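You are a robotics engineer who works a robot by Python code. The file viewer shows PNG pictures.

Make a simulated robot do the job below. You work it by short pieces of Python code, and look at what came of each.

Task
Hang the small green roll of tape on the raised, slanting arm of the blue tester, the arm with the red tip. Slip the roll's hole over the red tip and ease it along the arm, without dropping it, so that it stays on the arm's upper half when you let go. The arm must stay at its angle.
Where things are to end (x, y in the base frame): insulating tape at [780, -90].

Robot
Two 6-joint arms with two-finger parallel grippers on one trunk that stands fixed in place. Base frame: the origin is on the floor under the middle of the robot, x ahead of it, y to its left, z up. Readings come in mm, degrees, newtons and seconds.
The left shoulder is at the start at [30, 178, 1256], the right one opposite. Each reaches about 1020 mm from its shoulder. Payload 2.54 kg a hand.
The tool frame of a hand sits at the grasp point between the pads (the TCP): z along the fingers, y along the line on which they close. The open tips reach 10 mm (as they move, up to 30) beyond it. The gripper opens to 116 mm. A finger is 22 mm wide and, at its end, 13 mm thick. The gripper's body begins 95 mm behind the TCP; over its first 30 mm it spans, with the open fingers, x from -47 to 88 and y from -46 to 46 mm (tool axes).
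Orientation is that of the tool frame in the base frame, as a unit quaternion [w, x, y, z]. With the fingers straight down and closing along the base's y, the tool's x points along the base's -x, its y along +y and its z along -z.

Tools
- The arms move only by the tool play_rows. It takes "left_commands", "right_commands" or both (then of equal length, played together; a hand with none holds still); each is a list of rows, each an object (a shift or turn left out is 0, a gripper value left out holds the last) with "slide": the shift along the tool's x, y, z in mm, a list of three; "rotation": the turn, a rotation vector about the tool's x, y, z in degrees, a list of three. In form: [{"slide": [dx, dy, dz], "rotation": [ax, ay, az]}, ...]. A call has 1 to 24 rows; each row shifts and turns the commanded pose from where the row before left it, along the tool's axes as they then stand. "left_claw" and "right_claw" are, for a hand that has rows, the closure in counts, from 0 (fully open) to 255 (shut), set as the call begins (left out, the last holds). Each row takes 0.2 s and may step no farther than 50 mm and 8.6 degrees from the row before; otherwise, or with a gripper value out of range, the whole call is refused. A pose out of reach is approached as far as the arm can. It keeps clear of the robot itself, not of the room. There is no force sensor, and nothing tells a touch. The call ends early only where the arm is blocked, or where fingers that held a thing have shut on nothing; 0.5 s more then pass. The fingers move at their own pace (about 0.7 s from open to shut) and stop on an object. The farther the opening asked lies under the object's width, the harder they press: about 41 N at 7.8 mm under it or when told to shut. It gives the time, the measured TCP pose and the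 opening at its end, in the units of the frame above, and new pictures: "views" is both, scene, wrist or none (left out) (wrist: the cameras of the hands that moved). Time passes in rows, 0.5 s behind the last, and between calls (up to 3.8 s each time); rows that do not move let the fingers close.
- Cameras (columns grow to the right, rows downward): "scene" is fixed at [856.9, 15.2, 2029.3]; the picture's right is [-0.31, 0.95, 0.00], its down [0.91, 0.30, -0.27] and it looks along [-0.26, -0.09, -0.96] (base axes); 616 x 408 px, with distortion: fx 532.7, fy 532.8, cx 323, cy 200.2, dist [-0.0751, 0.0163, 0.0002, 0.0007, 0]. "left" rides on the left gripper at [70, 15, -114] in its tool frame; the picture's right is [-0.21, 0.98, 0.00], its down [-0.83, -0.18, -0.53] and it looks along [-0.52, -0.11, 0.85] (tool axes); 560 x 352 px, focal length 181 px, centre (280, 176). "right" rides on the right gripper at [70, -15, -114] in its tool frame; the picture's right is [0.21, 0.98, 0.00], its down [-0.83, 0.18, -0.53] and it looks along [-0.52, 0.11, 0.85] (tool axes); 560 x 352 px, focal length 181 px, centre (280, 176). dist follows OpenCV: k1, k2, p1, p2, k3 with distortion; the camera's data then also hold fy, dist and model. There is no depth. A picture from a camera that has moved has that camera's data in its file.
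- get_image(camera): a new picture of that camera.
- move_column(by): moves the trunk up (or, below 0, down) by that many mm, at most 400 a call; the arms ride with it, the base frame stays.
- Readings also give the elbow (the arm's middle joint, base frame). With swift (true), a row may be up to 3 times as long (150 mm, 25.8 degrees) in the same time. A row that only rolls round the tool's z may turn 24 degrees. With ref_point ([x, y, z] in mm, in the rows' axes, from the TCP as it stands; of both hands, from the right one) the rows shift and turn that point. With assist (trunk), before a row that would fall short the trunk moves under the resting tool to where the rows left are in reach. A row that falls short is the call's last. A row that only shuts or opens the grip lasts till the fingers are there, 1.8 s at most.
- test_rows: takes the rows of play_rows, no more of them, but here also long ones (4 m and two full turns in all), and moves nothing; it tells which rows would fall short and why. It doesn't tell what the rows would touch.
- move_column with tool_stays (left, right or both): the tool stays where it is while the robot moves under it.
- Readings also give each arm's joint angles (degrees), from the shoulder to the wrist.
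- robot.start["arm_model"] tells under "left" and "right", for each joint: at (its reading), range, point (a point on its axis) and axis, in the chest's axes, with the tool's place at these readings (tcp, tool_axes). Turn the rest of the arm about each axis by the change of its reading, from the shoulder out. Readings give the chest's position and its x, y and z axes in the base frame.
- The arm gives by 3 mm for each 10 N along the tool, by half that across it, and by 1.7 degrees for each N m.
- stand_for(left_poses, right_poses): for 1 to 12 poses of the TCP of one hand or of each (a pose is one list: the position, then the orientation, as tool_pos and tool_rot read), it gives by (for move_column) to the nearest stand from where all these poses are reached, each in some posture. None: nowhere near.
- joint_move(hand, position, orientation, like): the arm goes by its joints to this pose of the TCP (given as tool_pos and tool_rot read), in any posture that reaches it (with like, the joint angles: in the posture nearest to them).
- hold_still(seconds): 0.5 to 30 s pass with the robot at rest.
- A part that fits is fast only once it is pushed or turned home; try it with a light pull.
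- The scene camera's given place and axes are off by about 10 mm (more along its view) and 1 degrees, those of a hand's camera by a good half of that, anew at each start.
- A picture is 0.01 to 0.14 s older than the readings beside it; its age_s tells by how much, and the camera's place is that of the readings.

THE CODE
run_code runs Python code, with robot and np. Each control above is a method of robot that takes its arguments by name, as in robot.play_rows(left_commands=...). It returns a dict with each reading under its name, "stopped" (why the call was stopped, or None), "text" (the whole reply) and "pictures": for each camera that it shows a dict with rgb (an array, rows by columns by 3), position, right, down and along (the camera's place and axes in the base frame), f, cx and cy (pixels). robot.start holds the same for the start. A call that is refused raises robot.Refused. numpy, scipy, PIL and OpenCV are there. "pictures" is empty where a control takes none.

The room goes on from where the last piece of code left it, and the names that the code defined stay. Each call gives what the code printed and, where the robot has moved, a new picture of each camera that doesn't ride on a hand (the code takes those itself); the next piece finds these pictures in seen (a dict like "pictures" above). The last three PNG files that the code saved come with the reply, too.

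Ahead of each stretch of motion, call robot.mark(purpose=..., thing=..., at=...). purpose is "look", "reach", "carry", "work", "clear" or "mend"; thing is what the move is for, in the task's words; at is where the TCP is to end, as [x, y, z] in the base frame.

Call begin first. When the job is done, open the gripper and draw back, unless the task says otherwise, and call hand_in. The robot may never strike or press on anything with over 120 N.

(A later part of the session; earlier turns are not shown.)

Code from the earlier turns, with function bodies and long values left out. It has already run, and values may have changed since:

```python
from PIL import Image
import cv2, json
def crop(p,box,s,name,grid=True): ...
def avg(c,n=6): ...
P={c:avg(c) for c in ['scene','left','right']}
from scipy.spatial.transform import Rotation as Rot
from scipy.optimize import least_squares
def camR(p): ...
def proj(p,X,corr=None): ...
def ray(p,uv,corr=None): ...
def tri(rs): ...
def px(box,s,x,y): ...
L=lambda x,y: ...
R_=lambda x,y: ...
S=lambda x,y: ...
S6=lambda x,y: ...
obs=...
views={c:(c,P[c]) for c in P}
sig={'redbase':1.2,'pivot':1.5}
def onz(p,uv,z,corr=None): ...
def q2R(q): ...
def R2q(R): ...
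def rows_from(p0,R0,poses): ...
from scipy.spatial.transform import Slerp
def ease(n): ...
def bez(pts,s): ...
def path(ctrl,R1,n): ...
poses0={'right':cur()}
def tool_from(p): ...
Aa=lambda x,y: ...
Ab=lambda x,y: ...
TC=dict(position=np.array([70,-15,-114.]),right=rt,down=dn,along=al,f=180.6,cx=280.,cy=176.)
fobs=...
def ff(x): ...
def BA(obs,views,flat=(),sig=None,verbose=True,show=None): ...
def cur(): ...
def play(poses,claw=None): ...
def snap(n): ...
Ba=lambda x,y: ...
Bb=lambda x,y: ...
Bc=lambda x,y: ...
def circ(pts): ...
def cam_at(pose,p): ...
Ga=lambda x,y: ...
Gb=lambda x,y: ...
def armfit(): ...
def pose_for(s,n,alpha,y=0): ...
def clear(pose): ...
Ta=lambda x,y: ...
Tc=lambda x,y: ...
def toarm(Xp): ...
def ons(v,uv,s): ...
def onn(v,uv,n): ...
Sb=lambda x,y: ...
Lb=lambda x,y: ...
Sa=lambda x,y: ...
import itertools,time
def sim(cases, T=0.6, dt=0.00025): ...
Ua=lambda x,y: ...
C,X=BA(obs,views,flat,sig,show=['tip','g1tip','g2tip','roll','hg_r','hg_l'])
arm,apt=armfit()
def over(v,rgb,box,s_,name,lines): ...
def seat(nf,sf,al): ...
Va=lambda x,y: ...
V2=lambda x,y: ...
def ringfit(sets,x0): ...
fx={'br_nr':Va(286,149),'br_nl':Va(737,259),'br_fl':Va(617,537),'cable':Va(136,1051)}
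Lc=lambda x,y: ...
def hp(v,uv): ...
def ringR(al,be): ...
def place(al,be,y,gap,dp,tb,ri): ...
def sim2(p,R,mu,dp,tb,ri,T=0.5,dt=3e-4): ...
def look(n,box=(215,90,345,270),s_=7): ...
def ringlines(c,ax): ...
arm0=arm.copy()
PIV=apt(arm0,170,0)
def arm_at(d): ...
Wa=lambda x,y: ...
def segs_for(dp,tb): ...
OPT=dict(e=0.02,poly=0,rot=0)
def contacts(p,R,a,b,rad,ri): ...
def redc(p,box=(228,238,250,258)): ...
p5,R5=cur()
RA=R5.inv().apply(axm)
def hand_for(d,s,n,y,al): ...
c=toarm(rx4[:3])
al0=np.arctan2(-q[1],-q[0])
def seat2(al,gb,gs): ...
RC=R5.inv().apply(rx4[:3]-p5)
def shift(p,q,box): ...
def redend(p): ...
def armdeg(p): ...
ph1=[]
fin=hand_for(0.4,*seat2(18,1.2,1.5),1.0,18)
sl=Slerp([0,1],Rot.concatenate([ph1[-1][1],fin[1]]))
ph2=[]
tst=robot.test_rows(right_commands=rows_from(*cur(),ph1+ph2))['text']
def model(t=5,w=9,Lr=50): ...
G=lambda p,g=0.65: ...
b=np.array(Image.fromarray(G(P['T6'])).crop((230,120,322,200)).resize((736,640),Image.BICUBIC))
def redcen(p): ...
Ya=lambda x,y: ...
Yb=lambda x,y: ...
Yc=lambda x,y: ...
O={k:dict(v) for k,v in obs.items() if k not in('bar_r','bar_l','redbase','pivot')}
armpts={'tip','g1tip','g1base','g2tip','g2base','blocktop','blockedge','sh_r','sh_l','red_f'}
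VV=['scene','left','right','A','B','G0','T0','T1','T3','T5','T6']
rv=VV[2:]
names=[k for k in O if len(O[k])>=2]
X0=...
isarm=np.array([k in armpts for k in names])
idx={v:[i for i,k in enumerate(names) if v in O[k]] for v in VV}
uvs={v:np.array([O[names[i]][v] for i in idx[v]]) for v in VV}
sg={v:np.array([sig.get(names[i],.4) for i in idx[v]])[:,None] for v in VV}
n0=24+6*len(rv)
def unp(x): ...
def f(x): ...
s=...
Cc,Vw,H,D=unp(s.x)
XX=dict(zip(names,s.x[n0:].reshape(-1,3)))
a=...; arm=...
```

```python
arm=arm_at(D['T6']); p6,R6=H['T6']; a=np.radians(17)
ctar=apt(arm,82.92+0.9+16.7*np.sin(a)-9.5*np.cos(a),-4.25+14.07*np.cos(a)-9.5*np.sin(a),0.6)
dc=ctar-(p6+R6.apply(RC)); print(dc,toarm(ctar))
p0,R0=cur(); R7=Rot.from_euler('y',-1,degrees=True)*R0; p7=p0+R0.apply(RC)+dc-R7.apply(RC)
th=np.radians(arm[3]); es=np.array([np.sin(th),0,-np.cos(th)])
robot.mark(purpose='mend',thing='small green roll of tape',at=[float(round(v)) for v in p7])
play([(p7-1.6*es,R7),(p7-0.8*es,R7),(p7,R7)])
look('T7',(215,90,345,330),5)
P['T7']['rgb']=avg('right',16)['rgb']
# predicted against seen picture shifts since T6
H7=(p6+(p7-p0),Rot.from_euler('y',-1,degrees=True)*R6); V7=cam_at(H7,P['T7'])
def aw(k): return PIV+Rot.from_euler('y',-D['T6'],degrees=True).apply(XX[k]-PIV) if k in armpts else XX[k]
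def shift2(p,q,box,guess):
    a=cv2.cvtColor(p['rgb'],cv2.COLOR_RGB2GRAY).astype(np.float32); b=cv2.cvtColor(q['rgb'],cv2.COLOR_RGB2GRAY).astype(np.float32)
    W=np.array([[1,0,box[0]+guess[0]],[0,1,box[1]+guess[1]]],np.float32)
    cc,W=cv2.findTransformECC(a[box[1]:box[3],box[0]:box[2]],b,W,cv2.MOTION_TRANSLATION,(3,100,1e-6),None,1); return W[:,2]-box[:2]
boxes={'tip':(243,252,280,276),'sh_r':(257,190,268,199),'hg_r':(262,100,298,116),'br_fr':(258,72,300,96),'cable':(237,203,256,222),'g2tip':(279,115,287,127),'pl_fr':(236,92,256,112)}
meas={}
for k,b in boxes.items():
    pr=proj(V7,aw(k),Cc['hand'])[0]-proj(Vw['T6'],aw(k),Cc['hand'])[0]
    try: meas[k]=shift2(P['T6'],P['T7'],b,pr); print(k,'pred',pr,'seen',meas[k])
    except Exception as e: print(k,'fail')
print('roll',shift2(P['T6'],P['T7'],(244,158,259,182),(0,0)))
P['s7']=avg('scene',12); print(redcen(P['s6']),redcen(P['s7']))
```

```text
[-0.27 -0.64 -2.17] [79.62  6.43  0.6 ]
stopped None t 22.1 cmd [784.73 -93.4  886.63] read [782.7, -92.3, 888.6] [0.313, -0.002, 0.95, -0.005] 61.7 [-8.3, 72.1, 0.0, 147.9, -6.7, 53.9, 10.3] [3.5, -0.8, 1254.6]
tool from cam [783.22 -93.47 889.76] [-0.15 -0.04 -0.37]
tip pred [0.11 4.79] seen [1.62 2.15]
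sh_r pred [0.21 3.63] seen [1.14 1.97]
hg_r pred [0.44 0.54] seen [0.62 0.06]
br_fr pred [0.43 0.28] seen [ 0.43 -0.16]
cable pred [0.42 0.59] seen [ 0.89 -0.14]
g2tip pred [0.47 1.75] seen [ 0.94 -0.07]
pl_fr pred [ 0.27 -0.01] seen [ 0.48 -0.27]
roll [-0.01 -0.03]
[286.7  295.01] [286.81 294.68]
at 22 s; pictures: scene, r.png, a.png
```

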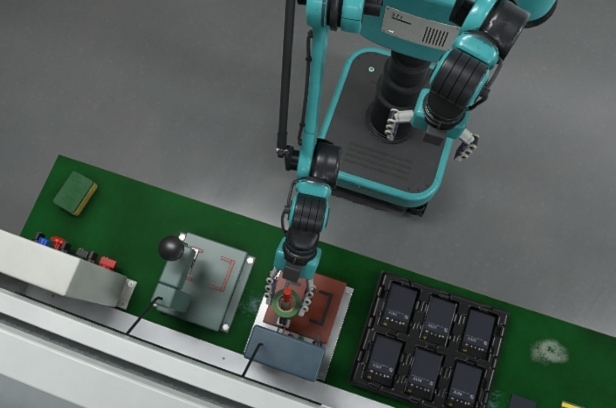

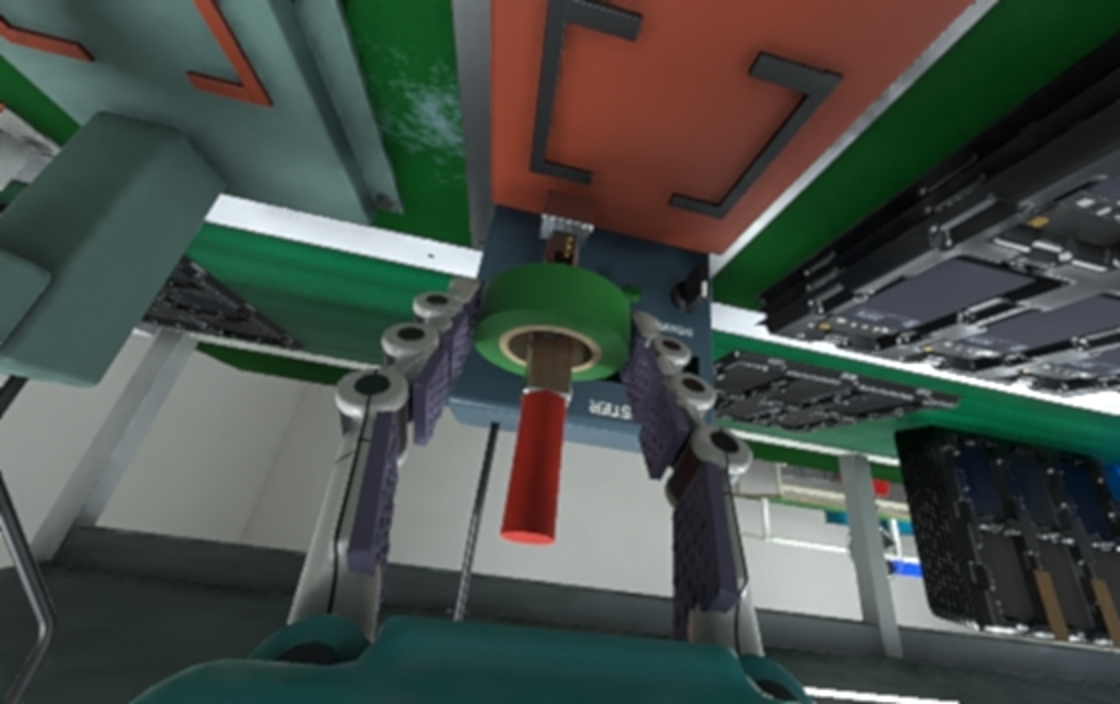

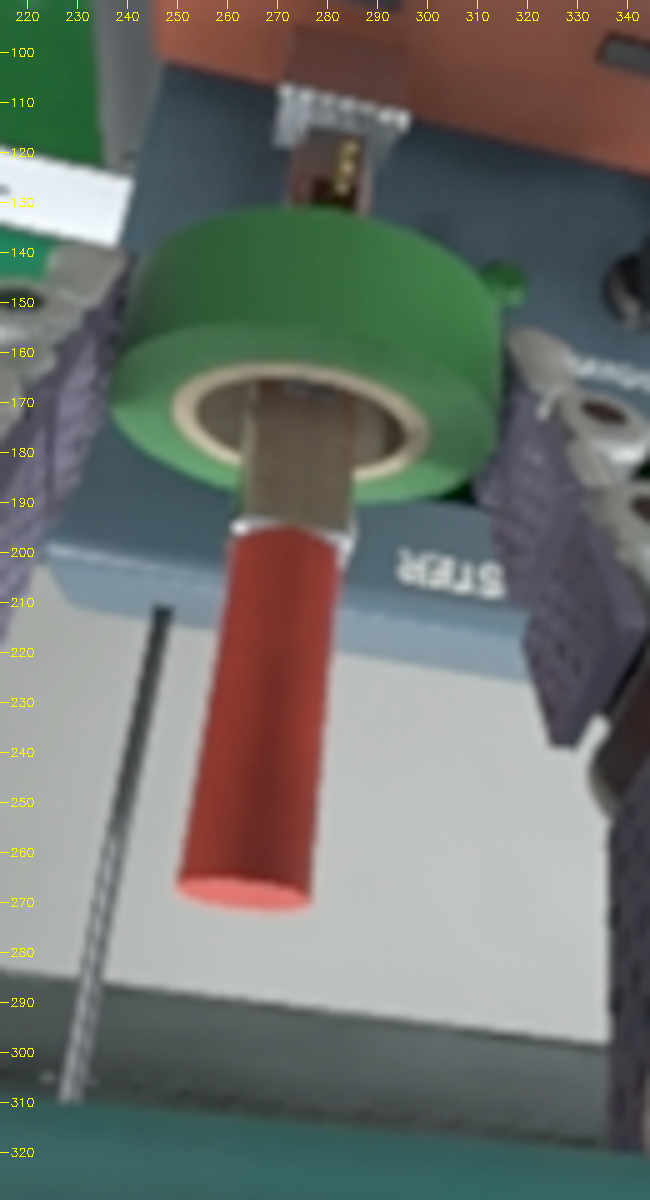

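```python
def aw2(k,d): return PIV+Rot.from_euler('y',-d,degrees=True).apply(XX[k]-PIV) if k in armpts else XX[k]
def pose7(x): return (H7[0]+x[:3],Rot.from_rotvec(np.radians(x[3:6]))*H7[1])
extra={'br_nl':(368,20,428,60),'br_fl':(330,92,372,114),'ledg':(311,140,323,153)}
for k,b in list(extra.items())[:2]:
    meas[k]=shift2(P['T6'],P['T7'],b,(0,0)); print(k,meas[k])
def f(x):
    V=cam_at(pose7(x),P['T7']); r=[]
    for k,m in meas.items(): r+=list((proj(V,aw2(k,D['T6']+x[6]),Cc['hand'])[0]-proj(Vw['T6'],aw(k),Cc['hand'])[0]-m)/(0.5 if k in('sh_r','g2tip') else 0.12))
    return np.r_[r,x[:6]/[2,2,2,.3,.3,.3],(x[6]-0.3)/.15]
s=least_squares(f,np.zeros(7)); print(s.x,s.cost)
D['T7']=D['T6']+s.x[6]; H['T7']=pose7(s.x)
for v in ('T5','T6','T7'):
    arm=arm_at(D[v]); p,R=H[v]; c_=toarm(p+R.apply(RC)); q=toarm(arm[:3]+R.apply(RA)); a=np.arctan2(-q[1],-q[0])
    print(v,D[v].round(2),'centre',c_,'alpha',np.degrees(a).round(1),'beta',np.degrees(q[2]).round(1),'back n',(c_[1]-14.07*np.cos(a)+9.5*np.sin(a)).round(2),'front n',(c_[1]+16.7*np.cos(a)+9.5*np.sin(a)).round(2),'front s',(c_[0]-16.7*np.sin(a)+9.5*np.cos(a)).round(2))
```

```text
br_nl [1.43 0.1 ]
br_fl [ 0.69 -0.08]
[-0.39 -0.35  1.38  0.25  0.16  0.02  0.09] 9.060814056014264
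T5 2.55 centre [85.27  1.18 -0.5 ] alpha 36.7 beta -3.6 back n -4.43 front n 20.25 front s 82.92
T6 0.27 centre [77.67  5.43  1.24] alpha 18.0 beta 0.1 back n -5.02 front n 24.25 front s 81.55
T7 0.36 centre [78.19  6.22  0.32] alpha 17.2 beta -0.2 back n -4.4 front n 24.99 front s 82.32
at 22 s; pictures: none, as the robot has not moved
```

```python
p0,R0=cur(); pe=p0+[-0.2,0,1.2]
robot.mark(purpose='clear',thing='small green roll of tape',at=[float(round(v)) for v in pe])
play([(pe,R0),(pe,R0)],claw=55)
look('T8',(215,90,345,330),5)
print('roll shift',shift2(P['T7'],P['T8'],(244,158,259,182),(0,0)),'tip',shift2(P['T7'],P['T8'],(245,254,282,278),(0,0)))
a=np.array(Image.fromarray(G(P['T7'])).crop((230,100,322,210)).resize((736,880),Image.BICUBIC)); b=np.array(Image.fromarray(G(P['T8'])).crop((230,100,322,210)).resize((736,880),Image.BICUBIC))
Image.fromarray(np.hstack([a,b])).save('c.png')
```

```text
stopped None t 22.8 cmd [784.53 -93.4  887.83] read [783.9, -92.3, 889.0] [0.312, -0.002, 0.95, -0.005] 91.2 [-8.3, 72.1, 0.0, 147.6, -6.7, 54.0, 10.2] [3.9, -0.8, 1254.6]
tool from cam [783.4  -93.02 887.95] [-0.11  0.01 -0.31]
Traceback (most recent call last):
  File "code42", line 6, in <module>
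    print('roll shift',shift2(P['T7'],P['T8'],(244,158,259,182),(0,0)),'tip',shift2(P['T7'],P['T8'],(245,254,282,278),(0,0)))
                       ~~~~~~^^^^^^^^^^^^^^^^^^^^^^^^^^^^^^^^^^^^^^^^^
  File "code40", line 17, in shift2
    cc,W=cv2.findTransformECC(a[box[1]:box[3],box[0]:box[2]],b,W,cv2.MOTION_TRANSLATION,(3,100,1e-6),None,1); return W[:,2]-box[:2]
         ~~~~~~~~~~~~~~~~~~~~^^^^^^^^^^^^^^^^^^^^^^^^^^^^^^^^^^^^^^^^^^^^^^^^^^^^^^^^^^^^^^^^^^^^^^^^^^^^^^^
cv2.error: OpenCV(4.12.0) /io/opencv/modules/video/src/ecc.cpp:589: error: (-7:Iterations do not converge) The algorithm stopped before its convergence. The correlation is going to be minimized. Images may be uncorrelated or non-overlapped in function 'findTransformECC'
at 23 s; pictures: scene, r.png, a.png
```

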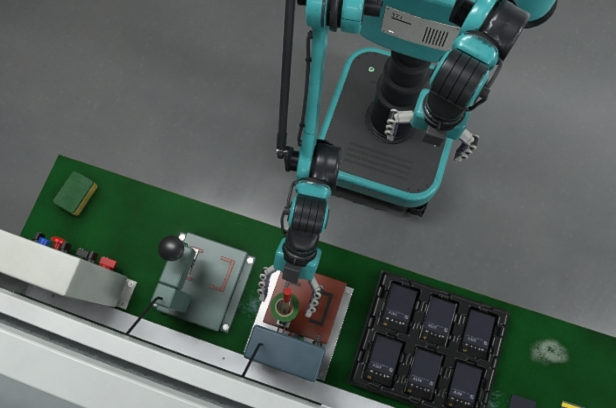

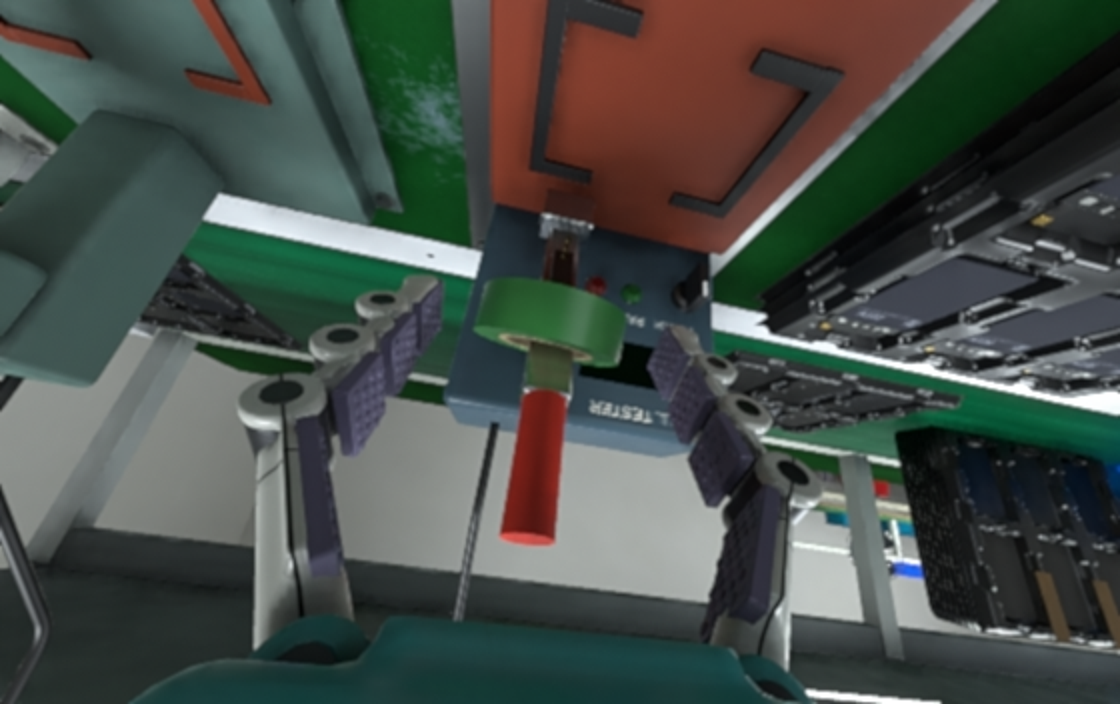

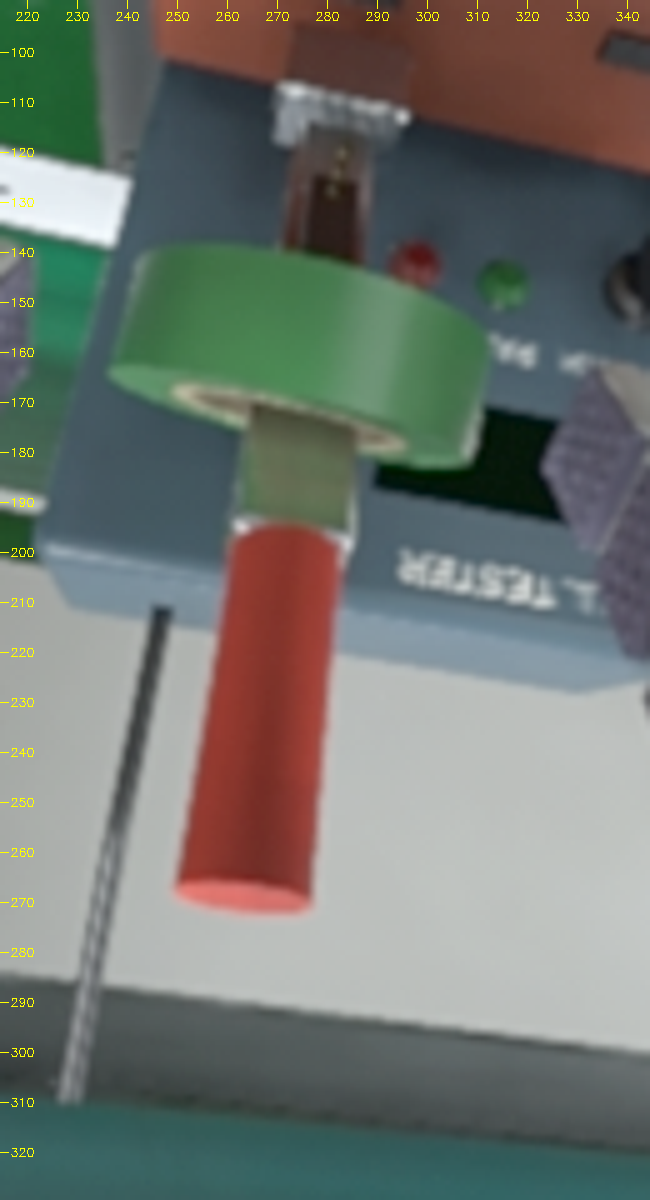

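```python
P['T8']['rgb']=avg('right',16)['rgb']
crop(G(P['T8']),(228,100,320,205),11,'a.png')
P['s8']=avg('scene',16); crop(G(P['s8'],.8),(262,282,308,332),20,'s.png'); print(redcen(P['scene']),redcen(P['s7']),redcen(P['s8']))
crop(G(P['B'],.8),(252,242,276,292),22,'b.png')
```

```text
[286.55 295.25] [286.81 294.68] [286.8  294.49]
at 23 s; pictures: a.png, s.png, b.png
```

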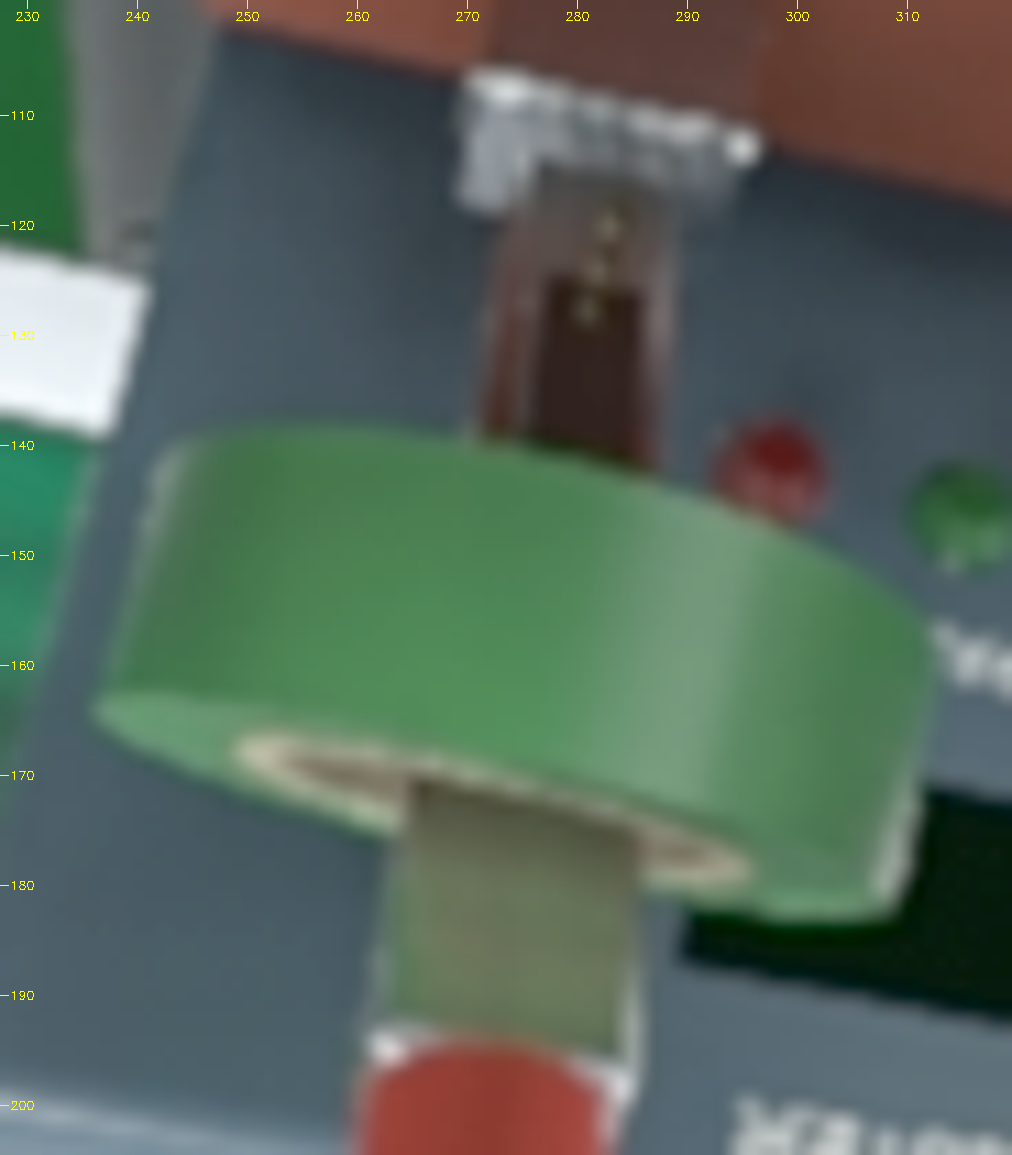

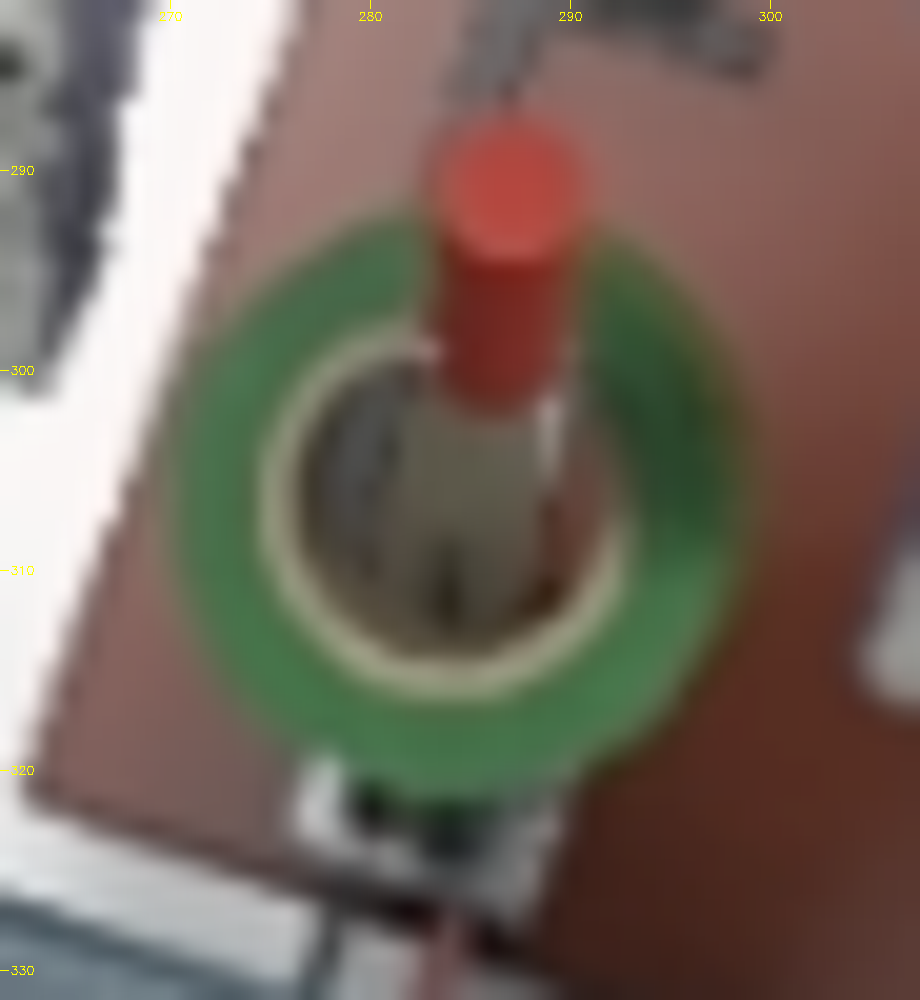

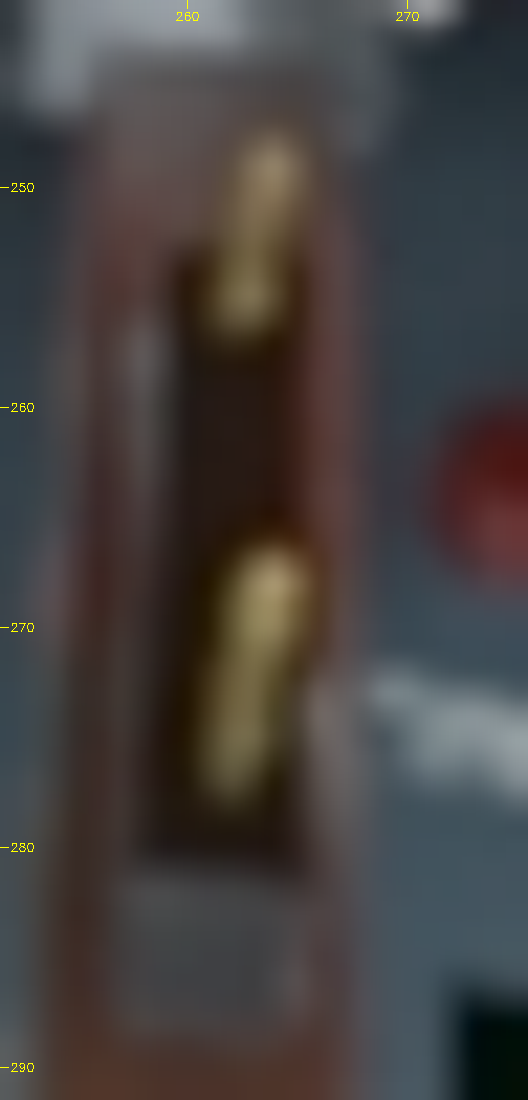

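```python
boxes={'tip':(243,252,280,276),'hg_r':(262,100,298,116),'br_fr':(258,72,300,96),'cable':(237,203,256,222),'pl_fr':(236,92,256,112),'br_nl':(368,20,428,60),'br_fl':(330,92,372,114)}
def track(v,ref,dguess,boxes):
    Hp=(H[ref][0]+poses0[v][0]-poses0[ref][0],poses0[v][1]*poses0[ref][1].inv()*H[ref][1]); Vr=cam_at(H[ref],P[ref]); m={}
    for k,b in boxes.items():
        pr=proj(cam_at(Hp,P[v]),aw2(k,dguess),Cc['hand'])[0]-proj(Vr,aw2(k,D[ref]),Cc['hand'])[0]
        try: m[k]=shift2(P[ref],P[v],b,pr); print(k,'pred',pr,'seen',m[k])
        except Exception: print(k,'fail')
    ps=lambda x:(Hp[0]+x[:3],Rot.from_rotvec(np.radians(x[3:6]))*Hp[1])
    def f(x):
        V=cam_at(ps(x),P[v]); r=[]
        for k,mm in m.items(): r+=list((proj(V,aw2(k,x[6]),Cc['hand'])[0]-proj(Vr,aw2(k,D[ref]),Cc['hand'])[0]-mm)/0.12)
        return np.r_[r,x[:6]/[2,2,2,.3,.3,.3],(x[6]-dguess)/.12]
    s=least_squares(f,np.r_[np.zeros(6),dguess],loss='soft_l1'); print('off plan',s.x,s.cost); H[v]=ps(s.x); D[v]=s.x[6]
track('T8','T6',0.55,boxes)
views['T8']=('right',cam_at(H['T8'],P['T8'])); C['T8']=Cc['hand']; C['scene']=Cc['scene']; arm=arm_at(D['T8'])
Za=lambda x,y:px((228,100),11,x,y); Zs=lambda x,y:px((262,282),20,x,y)
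sets=[('T8',31.3,9.5,[Za(*a) for a in[(91,712),(180,692),(200,768),(300,808),(380,833),(720,912),(820,925),(893,908)]]),
('T8',31.3,-9.5,[Za(*a) for a in[(200,435),(320,424),(450,435),(600,465),(750,515),(860,565),(930,635)]]),
('T8',20.2,9.5,[Za(*a) for a in[(234,748),(320,735),(450,751),(600,791),(750,868),(700,890),(320,797)]]),
('scene',18.5,9.5,[Zs(*a) for a in[(279,500),(325,618),(455,680),(590,615),(322,388)]])]
rx8,ax8=ringfit(sets,np.array([802,-93,869,4,16.]))
print('in tool',H['T8'][1].inv().apply(rx8[:3]-H['T8'][0]),'alpha',np.degrees(np.arctan2(-toarm(arm[:3]+ax8)[1],-toarm(arm[:3]+ax8)[0])))
OPT['e']=0.05
def segs_for(dp,tb):
    o=np.ones(len(dp)); V=lambda a,b,c:np.stack([a*o,b*o,c*o],1)
    sg=[(V(-tb,y,-50),V(-tb,y,-140),0) for y in(-8.7,8.7)]+[(V(tb,y,-50),V(tb,y,-140),0) for y in(-8.7,8.7)]+[(V(13.3,y,-77),V(13.3,y,-127),0) for y in(-5,5)]+[(V(13,0,-s),V(dp-1.5,0,-s),1.5) for s in(84,120)]
    return np.stack([s[0] for s in sg],1),np.stack([s[1] for s in sg],1),np.array([s[2] for s in sg])
rel=[(al,0,.2) for al in(0,6,10,13,17,22,27,31)]
env=[(mu,dp,5,16.7) for mu in(.3,.4,.5,.6) for dp in(25.3,25.9,26.5,27.2)]
A=np.array([r+e for r in rel for e in env],float); al,be,y,mu,dp,tb,ri=A.T
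p_,R__,good=place(al,be,y,0*y,dp,tb,ri); pf,Rf=sim2(p_,R__,mu,dp,tb,ri,T=0.6); print([e[:2] for e in env])
for i,r in enumerate(rel):
    j=slice(i*len(env),(i+1)*len(env)); print(r,'final s',-pf[j,2].round(0))
```

```text
tip pred [0.65 2.02] seen [1.49 2.63]
hg_r pred [ 0.58 -0.16] seen [ 0.8  -0.51]
br_fr pred [ 0.59 -0.36] seen [ 0.32 -0.82]
cable pred [ 0.62 -0.33] seen [ 0.72 -0.06]
pl_fr pred [ 0.47 -0.61] seen [ 0.41 -0.8 ]
br_nl pred [2.47 0.03] seen [ 2.31 -1.37]
br_fl pred [ 1.18 -0.18] seen [ 1.16 -0.51]
off plan [ 1.   -0.17 -0.03  0.25  0.2  -0.01  0.42] 9.344402201300916
ring [801.62 -94.04 869.56   3.89  14.26] axis [ 0.25 -0.07  0.97] rms 0.3955301909691321 arm frame [84.17  1.73 -0.46] [-0.82 -0.56 -0.07]
in tool [-2.69 -0.54 24.45] alpha 34.367023700567486
[(0.3, 25.3), (0.3, 25.9), (0.3, 26.5), (0.3, 27.2), (0.4, 25.3), (0.4, 25.9), (0.4, 26.5), (0.4, 27.2), (0.5, 25.3), (0.5, 25.9), (0.5, 26.5), (0.5, 27.2), (0.6, 25.3), (0.6, 25.9), (0.6, 26.5), (0.6, 27.2)]
(0, 0, 0.2) final s [135. 135.  75.  86. 135. 135.  74.  86. 135. 135.  74.  85. 135. 135.  74.  78.]
(6, 0, 0.2) final s [118. 135.  86.  86. 118. 135.  76.  85. 118. 135.  76.  84. 118.  76.  76.  77.]
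(10, 0, 0.2) final s [118.  77.  86.  86. 118.  77.  85.  85. 118.  77.  77.  83. 118.  77.  77.  78.]
(13, 0, 0.2) final s [118.  86.  86.  86. 118.  78.  85.  85. 118.  78.  82.  82.  78.  78.  78.  78.]
(17, 0, 0.2) final s [79. 86. 86. 86. 79. 85. 85. 85. 79. 82. 82. 82. 79. 79. 79. 79.]
(22, 0, 0.2) final s [86. 86. 86. 86. 85. 85. 85. 85. 83. 83. 82. 82. 81. 81. 81. 81.]
(27, 0, 0.2) final s [86. 86. 86. 86. 86. 86. 86. 86. 83. 83. 83. 83. 82. 82. 82. 82.]
(31, 0, 0.2) final s [86. 86. 86. 86. 86. 86. 86. 86. 84. 84. 84. 84. 83. 83. 83. 83.]
at 23 s; pictures: none, as the robot has not moved
```

```python
from scipy.ndimage import map_coordinates
import PIL.ImageDraw as ID
H['T4']=H['T5']; D['T4']=D['T5']-0.12; D['T1']=0
def lum(v): return P[v]['rgb'].astype(float)@[.299,.587,.114]
def rect(v,fn,xs,ys):
    V=cam_at(H[v],P[v]); a=arm_at(D[v]); pts=np.array([apt(a,*fn(x,y)) for y in ys for x in xs]); uv=proj(V,pts,Cc['hand'])
    return map_coordinates(lum(v),[uv[:,1],uv[:,0]],order=3).reshape(len(ys),len(xs))
ys_=np.arange(-14,14.01,0.05)
def edges(pr,lo,hi):
    g=np.abs(np.gradient(pr)); m=(ys_>lo)&(ys_<hi); i=np.argmax(g*m); w=(abs(ys_-ys_[i])<0.7)*np.maximum(g-0.4*g[i],0); return (w*ys_).sum()/w.sum()
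for v,ss in [('T6',(4,12,20,28,38)),('T8',(4,12,20,28,38)),('T5',(8,14,20,28)),('T4',(8,14,20,28)),('T1',(4,12))]:
    arm=arm_at(D[v]); cam=toarm(ray(cam_at(H[v],P[v]),(280,176),Cc['hand'])[0]); out=[]
    for s_ in ss:
        pr=rect(v,lambda y,s:(s,0,y),ys_,np.arange(s_-2,s_+2.1,1)).mean(0); e1,e2=edges(pr,-10,-5),edges(pr,5,10)
        a1,a2=np.arctan2(e1-cam[2],cam[1]),np.arctan2(e2-cam[2],cam[1]); out.append(np.hypot(cam[1],cam[2])*np.sin((a2-a1)/2))
    print(v,'cam',cam,'red radius',np.array(out))
ims=[]
for v in ('T4','T5','T3'):
    im=rect(v,lambda y,n:(47.7,n,y),np.arange(-14,14,.0625),np.arange(14,-10,-.0625)); im=np.clip(im*1.7,0,255).astype(np.uint8); im=np.dstack([im]*3).copy()
    for y in range(-12,13,2): cv2.line(im,((y+14)*16,0),((y+14)*16,10),(255,255,0)); cv2.putText(im,str(y),((y+14)*16-8,24),0,.35,(255,255,0))
    for n in range(-8,13,2): cv2.line(im,(0,(14-n)*16),(10,(14-n)*16),(255,255,0)); cv2.putText(im,str(n),(12,(14-n)*16+4),0,.35,(255,255,0))
    ims.append(im)
Image.fromarray(np.hstack(ims)).save('a.png')
ims=[]
for v in ('T4','T6','T8'):
    im=rect(v,lambda y,s:(s,5.7,y),np.arange(-14,14,.0625),np.arange(36,80,.0625)); im=np.clip(im*1.7,0,255).astype(np.uint8); im=np.dstack([im]*3).copy()
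    for y in range(-12,13,2): cv2.line(im,((y+14)*16,0),((y+14)*16,10),(255,255,0)); cv2.putText(im,str(y),((y+14)*16-8,24),0,.35,(255,255,0))
    ims.append(im)
Image.fromarray(np.hstack(ims)).save('b.png')
```

```text
T6 cam [-30.57 109.24 -10.11] red radius [7.65 7.69 7.69 7.71 7.66]
T8 cam [-28.21 110.15 -11.11] red radius [7.66 7.65 7.66 7.67 7.63]
T5 cam [-49.82  65.28 -16.69] red radius [7.54 7.59 7.66 7.47]
T4 cam [-49.68  65.74 -16.69] red radius [7.6  7.56 7.62 7.5 ]
T1 cam [-85.63  70.91 -11.47] red radius [7.44 7.46]
at 23 s; pictures: a.png, b.png
```

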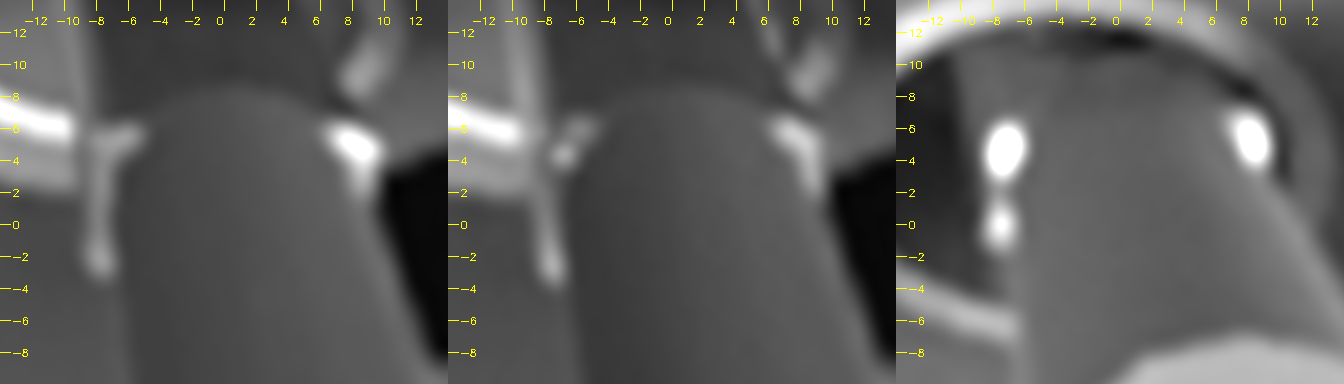

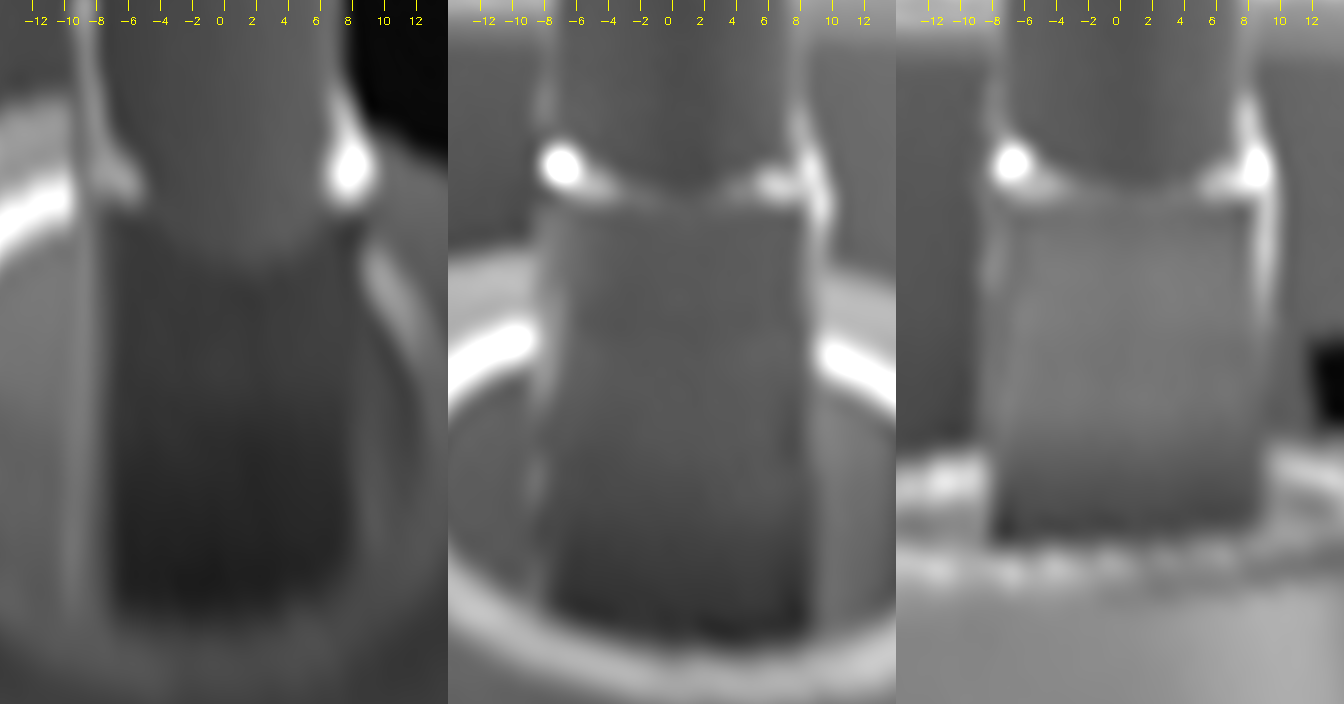

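```python
def segs_for(dp,tb):
    o=np.ones(len(dp)); V=lambda a,b,c:np.stack([a*o,b*o,c*o],1)
    sg=[(V(-tb,y,-48),V(-tb,y,-130),0) for y in(-9,9)]+[(V(tb,y,-48),V(tb,y,-130),0) for y in(-9,9)]+[(V(13.2,y,-76.5),V(13.2,y,-127),0) for y in(-5,5)]+[(V(5,y,-76.5),V(13.2,y,-76.5),0) for y in(-5,5)]+[(V(13,0,-84),V(dp-1.5,0,-84),1.5)]
    return np.stack([s[0] for s in sg],1),np.stack([s[1] for s in sg],1),np.array([s[2] for s in sg])
rng=np.random.default_rng(1); N=9000; o=np.ones(N)
al=rng.uniform(-30,38,N); be=rng.uniform(-32,32,N); R__=ringR(al,be); p_=np.c_[rng.uniform(-10,10,N),rng.uniform(0,7,N),-64*o]
a,b,rad=segs_for(26.3*o,5*o); ok=contacts(p_,R__,a,b,rad,16.7*o)[0].max(1)<0; i=np.nonzero(ok)[0][:420]
al,be,R__,p_,a,b=al[i],be[i],R__[i],p_[i],a[i],b[i]; o=np.ones(len(i))
for st in (.5,.1):
    for j in range(45 if st==.5 else 5):
        q=p_-[0,0,st]; ok=contacts(q,R__,a,b,rad,16.7*o)[0].max(1)<0; p_[ok]=q[ok]
t0=time.time(); pf,Rf=sim2(p_,R__,.47*o,26.3*o,5*o,16.7*o,T=0.55); print(len(i),time.time()-t0)
sf=-pf[:,2]; print(np.histogram(sf,[0,70,76,80,82,83,84,85,86,90,200]))
for j in np.argsort(sf)[:12]: print(al[j].round(),be[j].round(),p_[j],'->',pf[j],np.degrees(np.arcsin([-Rf[j,0,2],Rf[j,1,2]])))
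```

```text
420 26.327927827835083
(array([  0,   1,   2,  17,  50,  78, 106, 166,   0,   0]), array([  0,  70,  76,  80,  82,  83,  84,  85,  86,  90, 200]))
3.0 2.0 [  8.19   0.05 -74.  ] -> [  8.22   0.03 -74.9 ] [5.08 0.09]
-9.0 -1.0 [  6.63   0.23 -69.8 ] -> [  6.96   0.14 -76.59] [11.36  0.68]
1.0 8.0 [  7.23   1.01 -73.2 ] -> [  6.66   0.8  -77.01] [12.71  3.65]
13.0 11.0 [  5.43   2.73 -77.4 ] -> [  4.34   3.71 -80.75] [21.91 14.31]
6.0 6.0 [  4.54   2.34 -74.9 ] -> [  4.05   3.63 -81.12] [23.16 13.66]
12.0 8.0 [  5.75   2.84 -77.  ] -> [  3.98   3.61 -81.2 ] [23.42 13.52]
-14.0 3.0 [  4.39   0.94 -67.6 ] -> [  3.83   3.56 -81.39] [24.07 13.16]
8.0 7.0 [  6.71   1.81 -75.4 ] -> [  3.82   3.56 -81.4 ] [24.12 13.13]
-3.0 10.0 [  2.16   3.64 -72.3 ] -> [  3.79   3.55 -81.45] [24.26 13.05]
7.0 5.0 [  7.13   1.4  -75.1 ] -> [  3.61   3.48 -81.66] [25.   12.62]
-4.0 0.0 [ -1.53   3.21 -66.  ] -> [  3.54   3.45 -81.74] [25.29 12.44]
-10.0 8.0 [  4.26   1.81 -69.3 ] -> [  3.54   3.45 -81.75] [25.31 12.43]
at 23 s; pictures: none, as the robot has not moved
```

```python
rng=np.random.default_rng(2); N=1500; o=np.ones(N)
al=rng.uniform(0,30,N); be=rng.uniform(0,30,N); y=np.clip(be*rng.uniform(.12,.32,N),0,7)
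p_,R__,good=place(al,be,y,0*o,27*o,5*o,16.7*o); a,b,rad=segs_for(27*o,5*o); pen=contacts(p_,R__,a,b,rad,16.7*o)[0]
i=np.nonzero(good&(pen[:,:2].min(1)>-0.45)&(p_[:,2]>-83))[0][:130]
al,be,y=np.r_[al[i],17.2],np.r_[be[i],.3],np.r_[y[i],.3]; n=len(al); mus=[.35,.4,.44,.48]
o=np.ones(n*4); p_,R__,good=place(np.tile(al,4),np.tile(be,4),np.tile(y,4),0*o,27*o,5*o,16.7*o)
pf,Rf=sim2(p_,R__,np.repeat(mus,n),27*o,5*o,16.7*o,T=0.7); sf=-pf[:,2].reshape(4,n)
print('my last release:',sf[:,-1],np.degrees(np.arcsin(-Rf[n-1::n,0,2])),np.degrees(np.arcsin(Rf[n-1::n,1,2])))
for j in np.argsort(sf[1:3].sum(0))[:14]: print(al[j].round(),be[j].round(),p_[j],sf[:,j])
print(np.percentile(sf,[10,50,90],axis=1))
```

```text
my last release: [85.45 85.07 84.88 84.66] [38.27 37.02 36.41 35.64] [1.01 2.66 3.36 4.25]
11.0 10.0 [  6.7   2.4 -76.7] [83.86 82.1  81.02 81.27]
20.0 15.0 [  4.7    3.48 -79.8 ] [83.54 81.92 81.23 80.95]
16.0 14.0 [  5.6    3.24 -78.6 ] [84.45 82.03 81.38 80.64]
22.0 12.0 [  4.3    3.04 -80.3 ] [82.87 81.96 81.69 81.61]
15.0 9.0 [  5.7   2.3 -78. ] [83.65 82.19 81.5  81.19]
18.0 10.0 [  5.3    2.54 -78.8 ] [83.18 82.23 81.56 81.33]
12.0 13.0 [  6.2    2.71 -77.2 ] [83.94 82.29 81.55 80.77]
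24.0 12.0 [  3.9    3.17 -81.  ] [82.8  82.07 81.92 81.84]
14.0 11.0 [  6.2    2.32 -77.5 ] [83.76 82.28 81.73 81.3 ]
15.0 9.0 [  5.8    2.14 -78.  ] [83.7  82.31 81.81 81.54]
19.0 11.0 [  5.1   2.6 -79.2] [83.38 82.28 81.89 81.68]
14.0 8.0 [  6.2    1.97 -77.3 ] [83.68 82.52 81.8  81.43]
12.0 7.0 [  6.6    1.67 -76.8 ] [83.75 82.75 81.94 81.5 ]
12.0 11.0 [  6.4    2.12 -77.  ] [83.86 82.63 82.08 81.83]
[[83.65 82.58 81.94 81.83]
 [84.95 84.51 84.32 83.5 ]
 [85.6  85.59 85.59 85.04]]
at 23 s; pictures: none, as the robot has not moved
```

```python
def exact(al,be,ri=16.7,w=9,tb=5):
    R=ringR([al],[be])[0]; an=np.linspace(0,2*np.pi,3601); E=np.c_[ri*np.cos(an),ri*np.sin(an),-9.5+0*an]@R.T; T=np.c_[ri*np.cos(an),ri*np.sin(an),9.5+0*an]@R.T
    def cut(E,y,back):
        m=(np.cos(an)<0) if back else (np.cos(an)>0); Q=E[m]; return Q[np.argmin(abs(Q[:,1]-y))]
    best=min(np.arange(-2,7,.02),key=lambda y:abs(max(cut(E,w-y,1)[0],cut(T,w-y,1)[0])-max(cut(E,-w-y,1)[0],cut(T,-w-y,1)[0])))
    n=-tb-max(cut(Q,sy*w-best,1)[0] for Q in(E,T) for sy in(1,-1)); F=cut(E,-best,0)
    return np.array([n,best,-82.45-F[2]]),R,n+F[0]
fam=[(al,be) for al in(12,15,18,21,24) for be in(8,11,14,17,20,23)]
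E_=[exact(*f_) for f_ in fam]; o=np.ones(len(fam)); a,b,rad=segs_for(27.2*o,5*o)
p0_=np.array([e[0] for e in E_]); R0_=np.array([e[1] for e in E_]); pen=contacts(p0_,R0_,a,b,rad,16.7*o)[0]
errs=[(0.02,0),(.3,.4),(.3,-.4)]; mus=[.4,.45,.5]
PP=np.concatenate([p0_+[-g_,dy,.1] for mu in mus for g_,dy in errs]); RR=np.concatenate([R0_]*9); MU=np.repeat(mus,3*len(fam)); o=np.ones(len(PP))
pf,Rf=sim2(PP,RR,MU,27.2*o,5*o,16.7*o,T=0.7); sf=-pf[:,2].reshape(9,-1)
for j,f_ in enumerate(fam): print(f_,p0_[j],'nf',round(E_[j][2],1),'pen',pen[j,2:8].max().round(1),sf[:,j].round(1))
```

```text
(12, 8) [  6.74   1.72 -76.8 ] nf 25.0 pen -4.5 [82.7 82.2 84.  81.9 81.2 83.9 81.2 80.7 83.9]
(12, 11) [  6.69   2.36 -76.95] nf 24.9 pen -3.2 [82.  83.1 82.9 80.8 81.7 82.5 80.6 81.1 82.4]
(12, 14) [  6.28   2.48 -77.03] nf 24.5 pen -2.4 [82.8 84.3 82.4 81.8 83.9 82.2 81.6 83.9 82.5]
(12, 17) [  5.59   2.3  -77.01] nf 23.9 pen -1.7 [83.  84.9 82.6 82.3 84.3 82.2 81.9 84.2 82.6]
(12, 20) [  4.74   2.1  -76.94] nf 23.0 pen -1.0 [84.2 84.9 83.9 83.  85.  83.2 82.5 85.1 83. ]
(12, 23) [  3.63   1.84 -76.79] nf 21.9 pen -0.2 [84.2 84.7 84.7 83.8 85.6 83.3 83.5 85.6 84.1]
(15, 8) [  6.08   1.82 -77.78] nf 24.6 pen -4.3 [82.7 82.3 84.  82.2 81.3 83.9 81.5 81.1 83.8]
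(15, 11) [  6.04   2.5  -77.95] nf 24.6 pen -2.9 [81.9 81.7 83.  81.  81.7 82.6 80.5 80.7 82.5]
(15, 14) [  5.91   3.06 -78.14] nf 24.4 pen -1.7 [82.  84.  82.5 80.9 83.5 81.7 80.5 83.  81.5]
(15, 17) [  5.22   2.82 -78.16] nf 23.7 pen -1.0 [83.5 84.6 82.2 82.4 84.1 82.4 81.9 84.8 82.3]
(15, 20) [  4.33   2.56 -78.11] nf 22.9 pen -0.3 [83.9 85.  83.2 83.4 85.4 83.7 83.2 85.6 83. ]
(15, 23) [  3.22   2.22 -77.98] nf 21.8 pen 0.4 [85.6 84.3 84.7 85.6 83.6 84.5 85.1 84.2 84.7]
(18, 8) [  5.4    1.92 -78.78] nf 24.2 pen -3.9 [82.8 82.2 84.  82.4 81.7 84.  81.9 81.4 83.8]
(18, 11) [  5.35   2.62 -78.95] nf 24.1 pen -2.5 [82.  81.5 83.  81.4 80.9 82.8 81.1 80.8 82.7]
(18, 14) [  5.3    3.32 -79.19] nf 23.9 pen -1.1 [81.4 81.7 82.4 80.5 81.  81.7 80.5 80.5 81.5]
(18, 17) [  4.73   3.3  -79.29] nf 23.4 pen -0.3 [83.1 84.8 83.2 82.3 84.4 82.9 81.9 84.6 82.6]
(18, 20) [  3.85   2.96 -79.26] nf 22.6 pen 0.3 [85.2 83.8 83.7 85.3 83.6 83.9 85.5 83.7 84.2]
(18, 23) [  2.67   2.52 -79.14] nf 21.4 pen 0.9 [84.6 84.8 84.7 84.5 84.4 84.6 84.3 83.5 84.5]
(21, 8) [  4.68   2.   -79.78] nf 23.6 pen -3.3 [83.1 82.4 84.1 82.8 82.2 84.1 82.4 82.  83.9]
(21, 11) [  4.64   2.76 -79.97] nf 23.5 pen -2.0 [82.2 81.8 83.1 81.8 81.5 82.9 81.5 81.4 82.9]
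(21, 14) [  4.59   3.5  -80.22] nf 23.4 pen -0.5 [81.5 82.  82.4 80.9 81.4 82.  80.8 81.1 81.8]
(21, 17) [  4.21   3.7  -80.4 ] nf 23.0 pen 0.4 [84.4 84.5 83.6 84.5 83.8 83.6 84.4 83.5 84. ]
(21, 20) [  3.28   3.28 -80.4 ] nf 22.1 pen 0.9 [84.5 84.7 84.1 83.9 84.6 84.8 83.7 84.9 84.5]
(21, 23) [  2.02   2.74 -80.28] nf 20.9 pen 1.5 [84.4 85.3 84.9 84.7 85.1 84.2 84.5 84.1 84.5]
(24, 8) [  3.95   2.12 -80.79] nf 23.0 pen -2.6 [83.2 82.7 84.1 83.  82.5 84.1 82.3 82.3 84. ]
(24, 11) [  3.91   2.9  -80.99] nf 22.8 pen -1.3 [82.3 82.  83.2 82.1 82.  83.1 82.  81.9 83.1]
(24, 14) [  3.86   3.66 -81.25] nf 22.7 pen 0.1 [82.1 84.  82.9 81.8 83.8 82.6 81.7 83.4 82.6]
(24, 17) [  3.56   4.04 -81.49] nf 22.3 pen 1.0 [84.  84.8 84.4 83.9 84.5 84.6 84.2 84.7 84. ]
(24, 20) [  2.59   3.52 -81.5 ] nf 21.4 pen 1.5 [85.1 85.5 85.3 85.2 85.6 85.6 85.2 84.7 85.5]
(24, 23) [  1.48   3.1  -81.46] nf 20.4 pen 2.2 [85.5 85.  85.6 85.4 84.8 84.7 85.2 83.8 84.6]
at 23 s; pictures: none, as the robot has not moved
```

```python
def seatW(d,al,be,gb=0,gs=0):
    # model seat (mirrored to lean toward -y) as arm-frame centre and world axis
    p,R,nf=exact(al,be); a=arm_at(d); z=R[:,2]
    return np.array([-p[2]-gs,p[0]-gb,-p[1]]), apt(a,-z[2],z[0],-z[1])-a[:3]
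arm=arm_at(D['T8']); cm,am=seatW(D['T8'],34.6,4.1); print(cm,toarm(rx8[:3]),am,ax8); OFF=toarm(rx8[:3])-cm
def minrot(a,b):
    c=np.cross(a,b); return Rot.from_rotvec(c/np.linalg.norm(c)*np.arctan2(np.linalg.norm(c),a@b))
def to_cmd(pose,ref): return (pose[0]-H[ref][0]+poses0[ref][0],poses0[ref][1]*H[ref][1].inv()*pose[1])
ct,at=seatW(D['T8'],17,11.5); Q=minrot(ax8,at)
for dp_ in (0,5,10):
    R9=Rot.from_euler('y',dp_,degrees=True)*H['T8'][1]; yv=R9.apply([0,1,0]); y2=yv-(yv@ax8)*ax8; R9=minrot(yv,y2/np.linalg.norm(y2))*R9
    g9=(rx8[:3]-R9.apply([0,0,19.5]),R9); e9=(apt(arm,*(ct+OFF))-(Q*R9).apply([0,0,19.5]),Q*R9)
    print(dp_,g9[0],e9[0],e9[1].apply([0,0,1]),'tip in tool',e9[1].inv().apply(arm[:3]-e9[0]),robot.test_rows(right_commands=rows_from(*cur(),[to_cmd(g9,'T8'),to_cmd(e9,'T8'),(e9[0],Rot.from_euler('y',-6,degrees=True)*e9[1])]))['text'])
```

```text
[84.18  1.18 -1.28] [84.17  1.73 -0.46] [ 0.25 -0.07  0.97] [ 0.25 -0.07  0.97]
0 [790.1  -94.83 885.27] [779.97 -97.26 884.77] [ 0.8   0.09 -0.59] tip in tool [-46.36  16.19 -42.26] every row is in reach
5 [791.51 -94.93 886.21] [781.04 -97.57 886.05] [ 0.75  0.11 -0.66] tip in tool [-40.81  16.2  -46.06] every row is in reach
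10 [793.   -95.02 887.03] [782.23 -97.86 887.24] [ 0.69  0.12 -0.72] tip in tool [-34.95  16.22 -49.36] every row is in reach
at 23 s; pictures: scene
```

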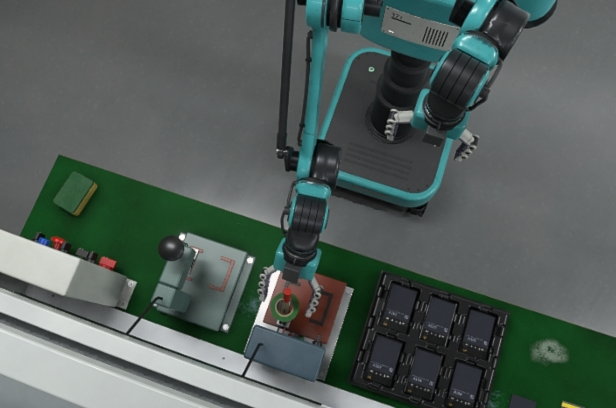

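```python
R9=Rot.from_euler('y',8,degrees=True)*H['T8'][1]; yv=R9.apply([0,1,0]); y2=yv-(yv@ax8)*ax8; R9=minrot(yv,y2/np.linalg.norm(y2))*R9
g9=to_cmd((rx8[:3]-R9.apply([-0.3,0.3,19.5]),R9),'T8')
robot.mark(purpose='mend',thing='small green roll of tape',at=[float(round(v)) for v in g9[0]])
play(path([g9[0]],g9[1],3),claw=85)
play([cur()],claw=138)
look('T9',(215,60,385,320),5)
P['T9']['rgb']=avg('right',16)['rgb']
crop(G(P['T9']),(228,100,320,205),11,'b.png')
P['s9']=avg('scene',16); crop(G(P['s9'],.8),(262,282,308,332),20,'s.png'); print(redcen(P['s8']),redcen(P['s9']))
```

```text
stopped None t 24.1 cmd [791.64 -95.35 886.69] read [790.0, -94.1, 888.5] [0.247, 0.015, 0.969, 0.027] 77.3 [-6.5, 73.0, 0.0, 141.1, -0.7, 61.0, 8.5] [3.8, -0.8, 1254.6]
stopped None t 25.2 cmd [791.64 -95.35 886.69] read [790.9, -94.4, 888.2] [0.246, 0.016, 0.969, 0.028] 61.8 [-6.5, 72.9, 0.0, 140.8, -0.5, 61.2, 8.4] [3.6, -0.8, 1254.6]
tool from cam [790.73 -93.87 888.54] [-0.08 -0.12 -0.47]
[286.8  294.49] [286.9  296.23]
at 25 s; pictures: scene, a.png, b.png, s.png
```

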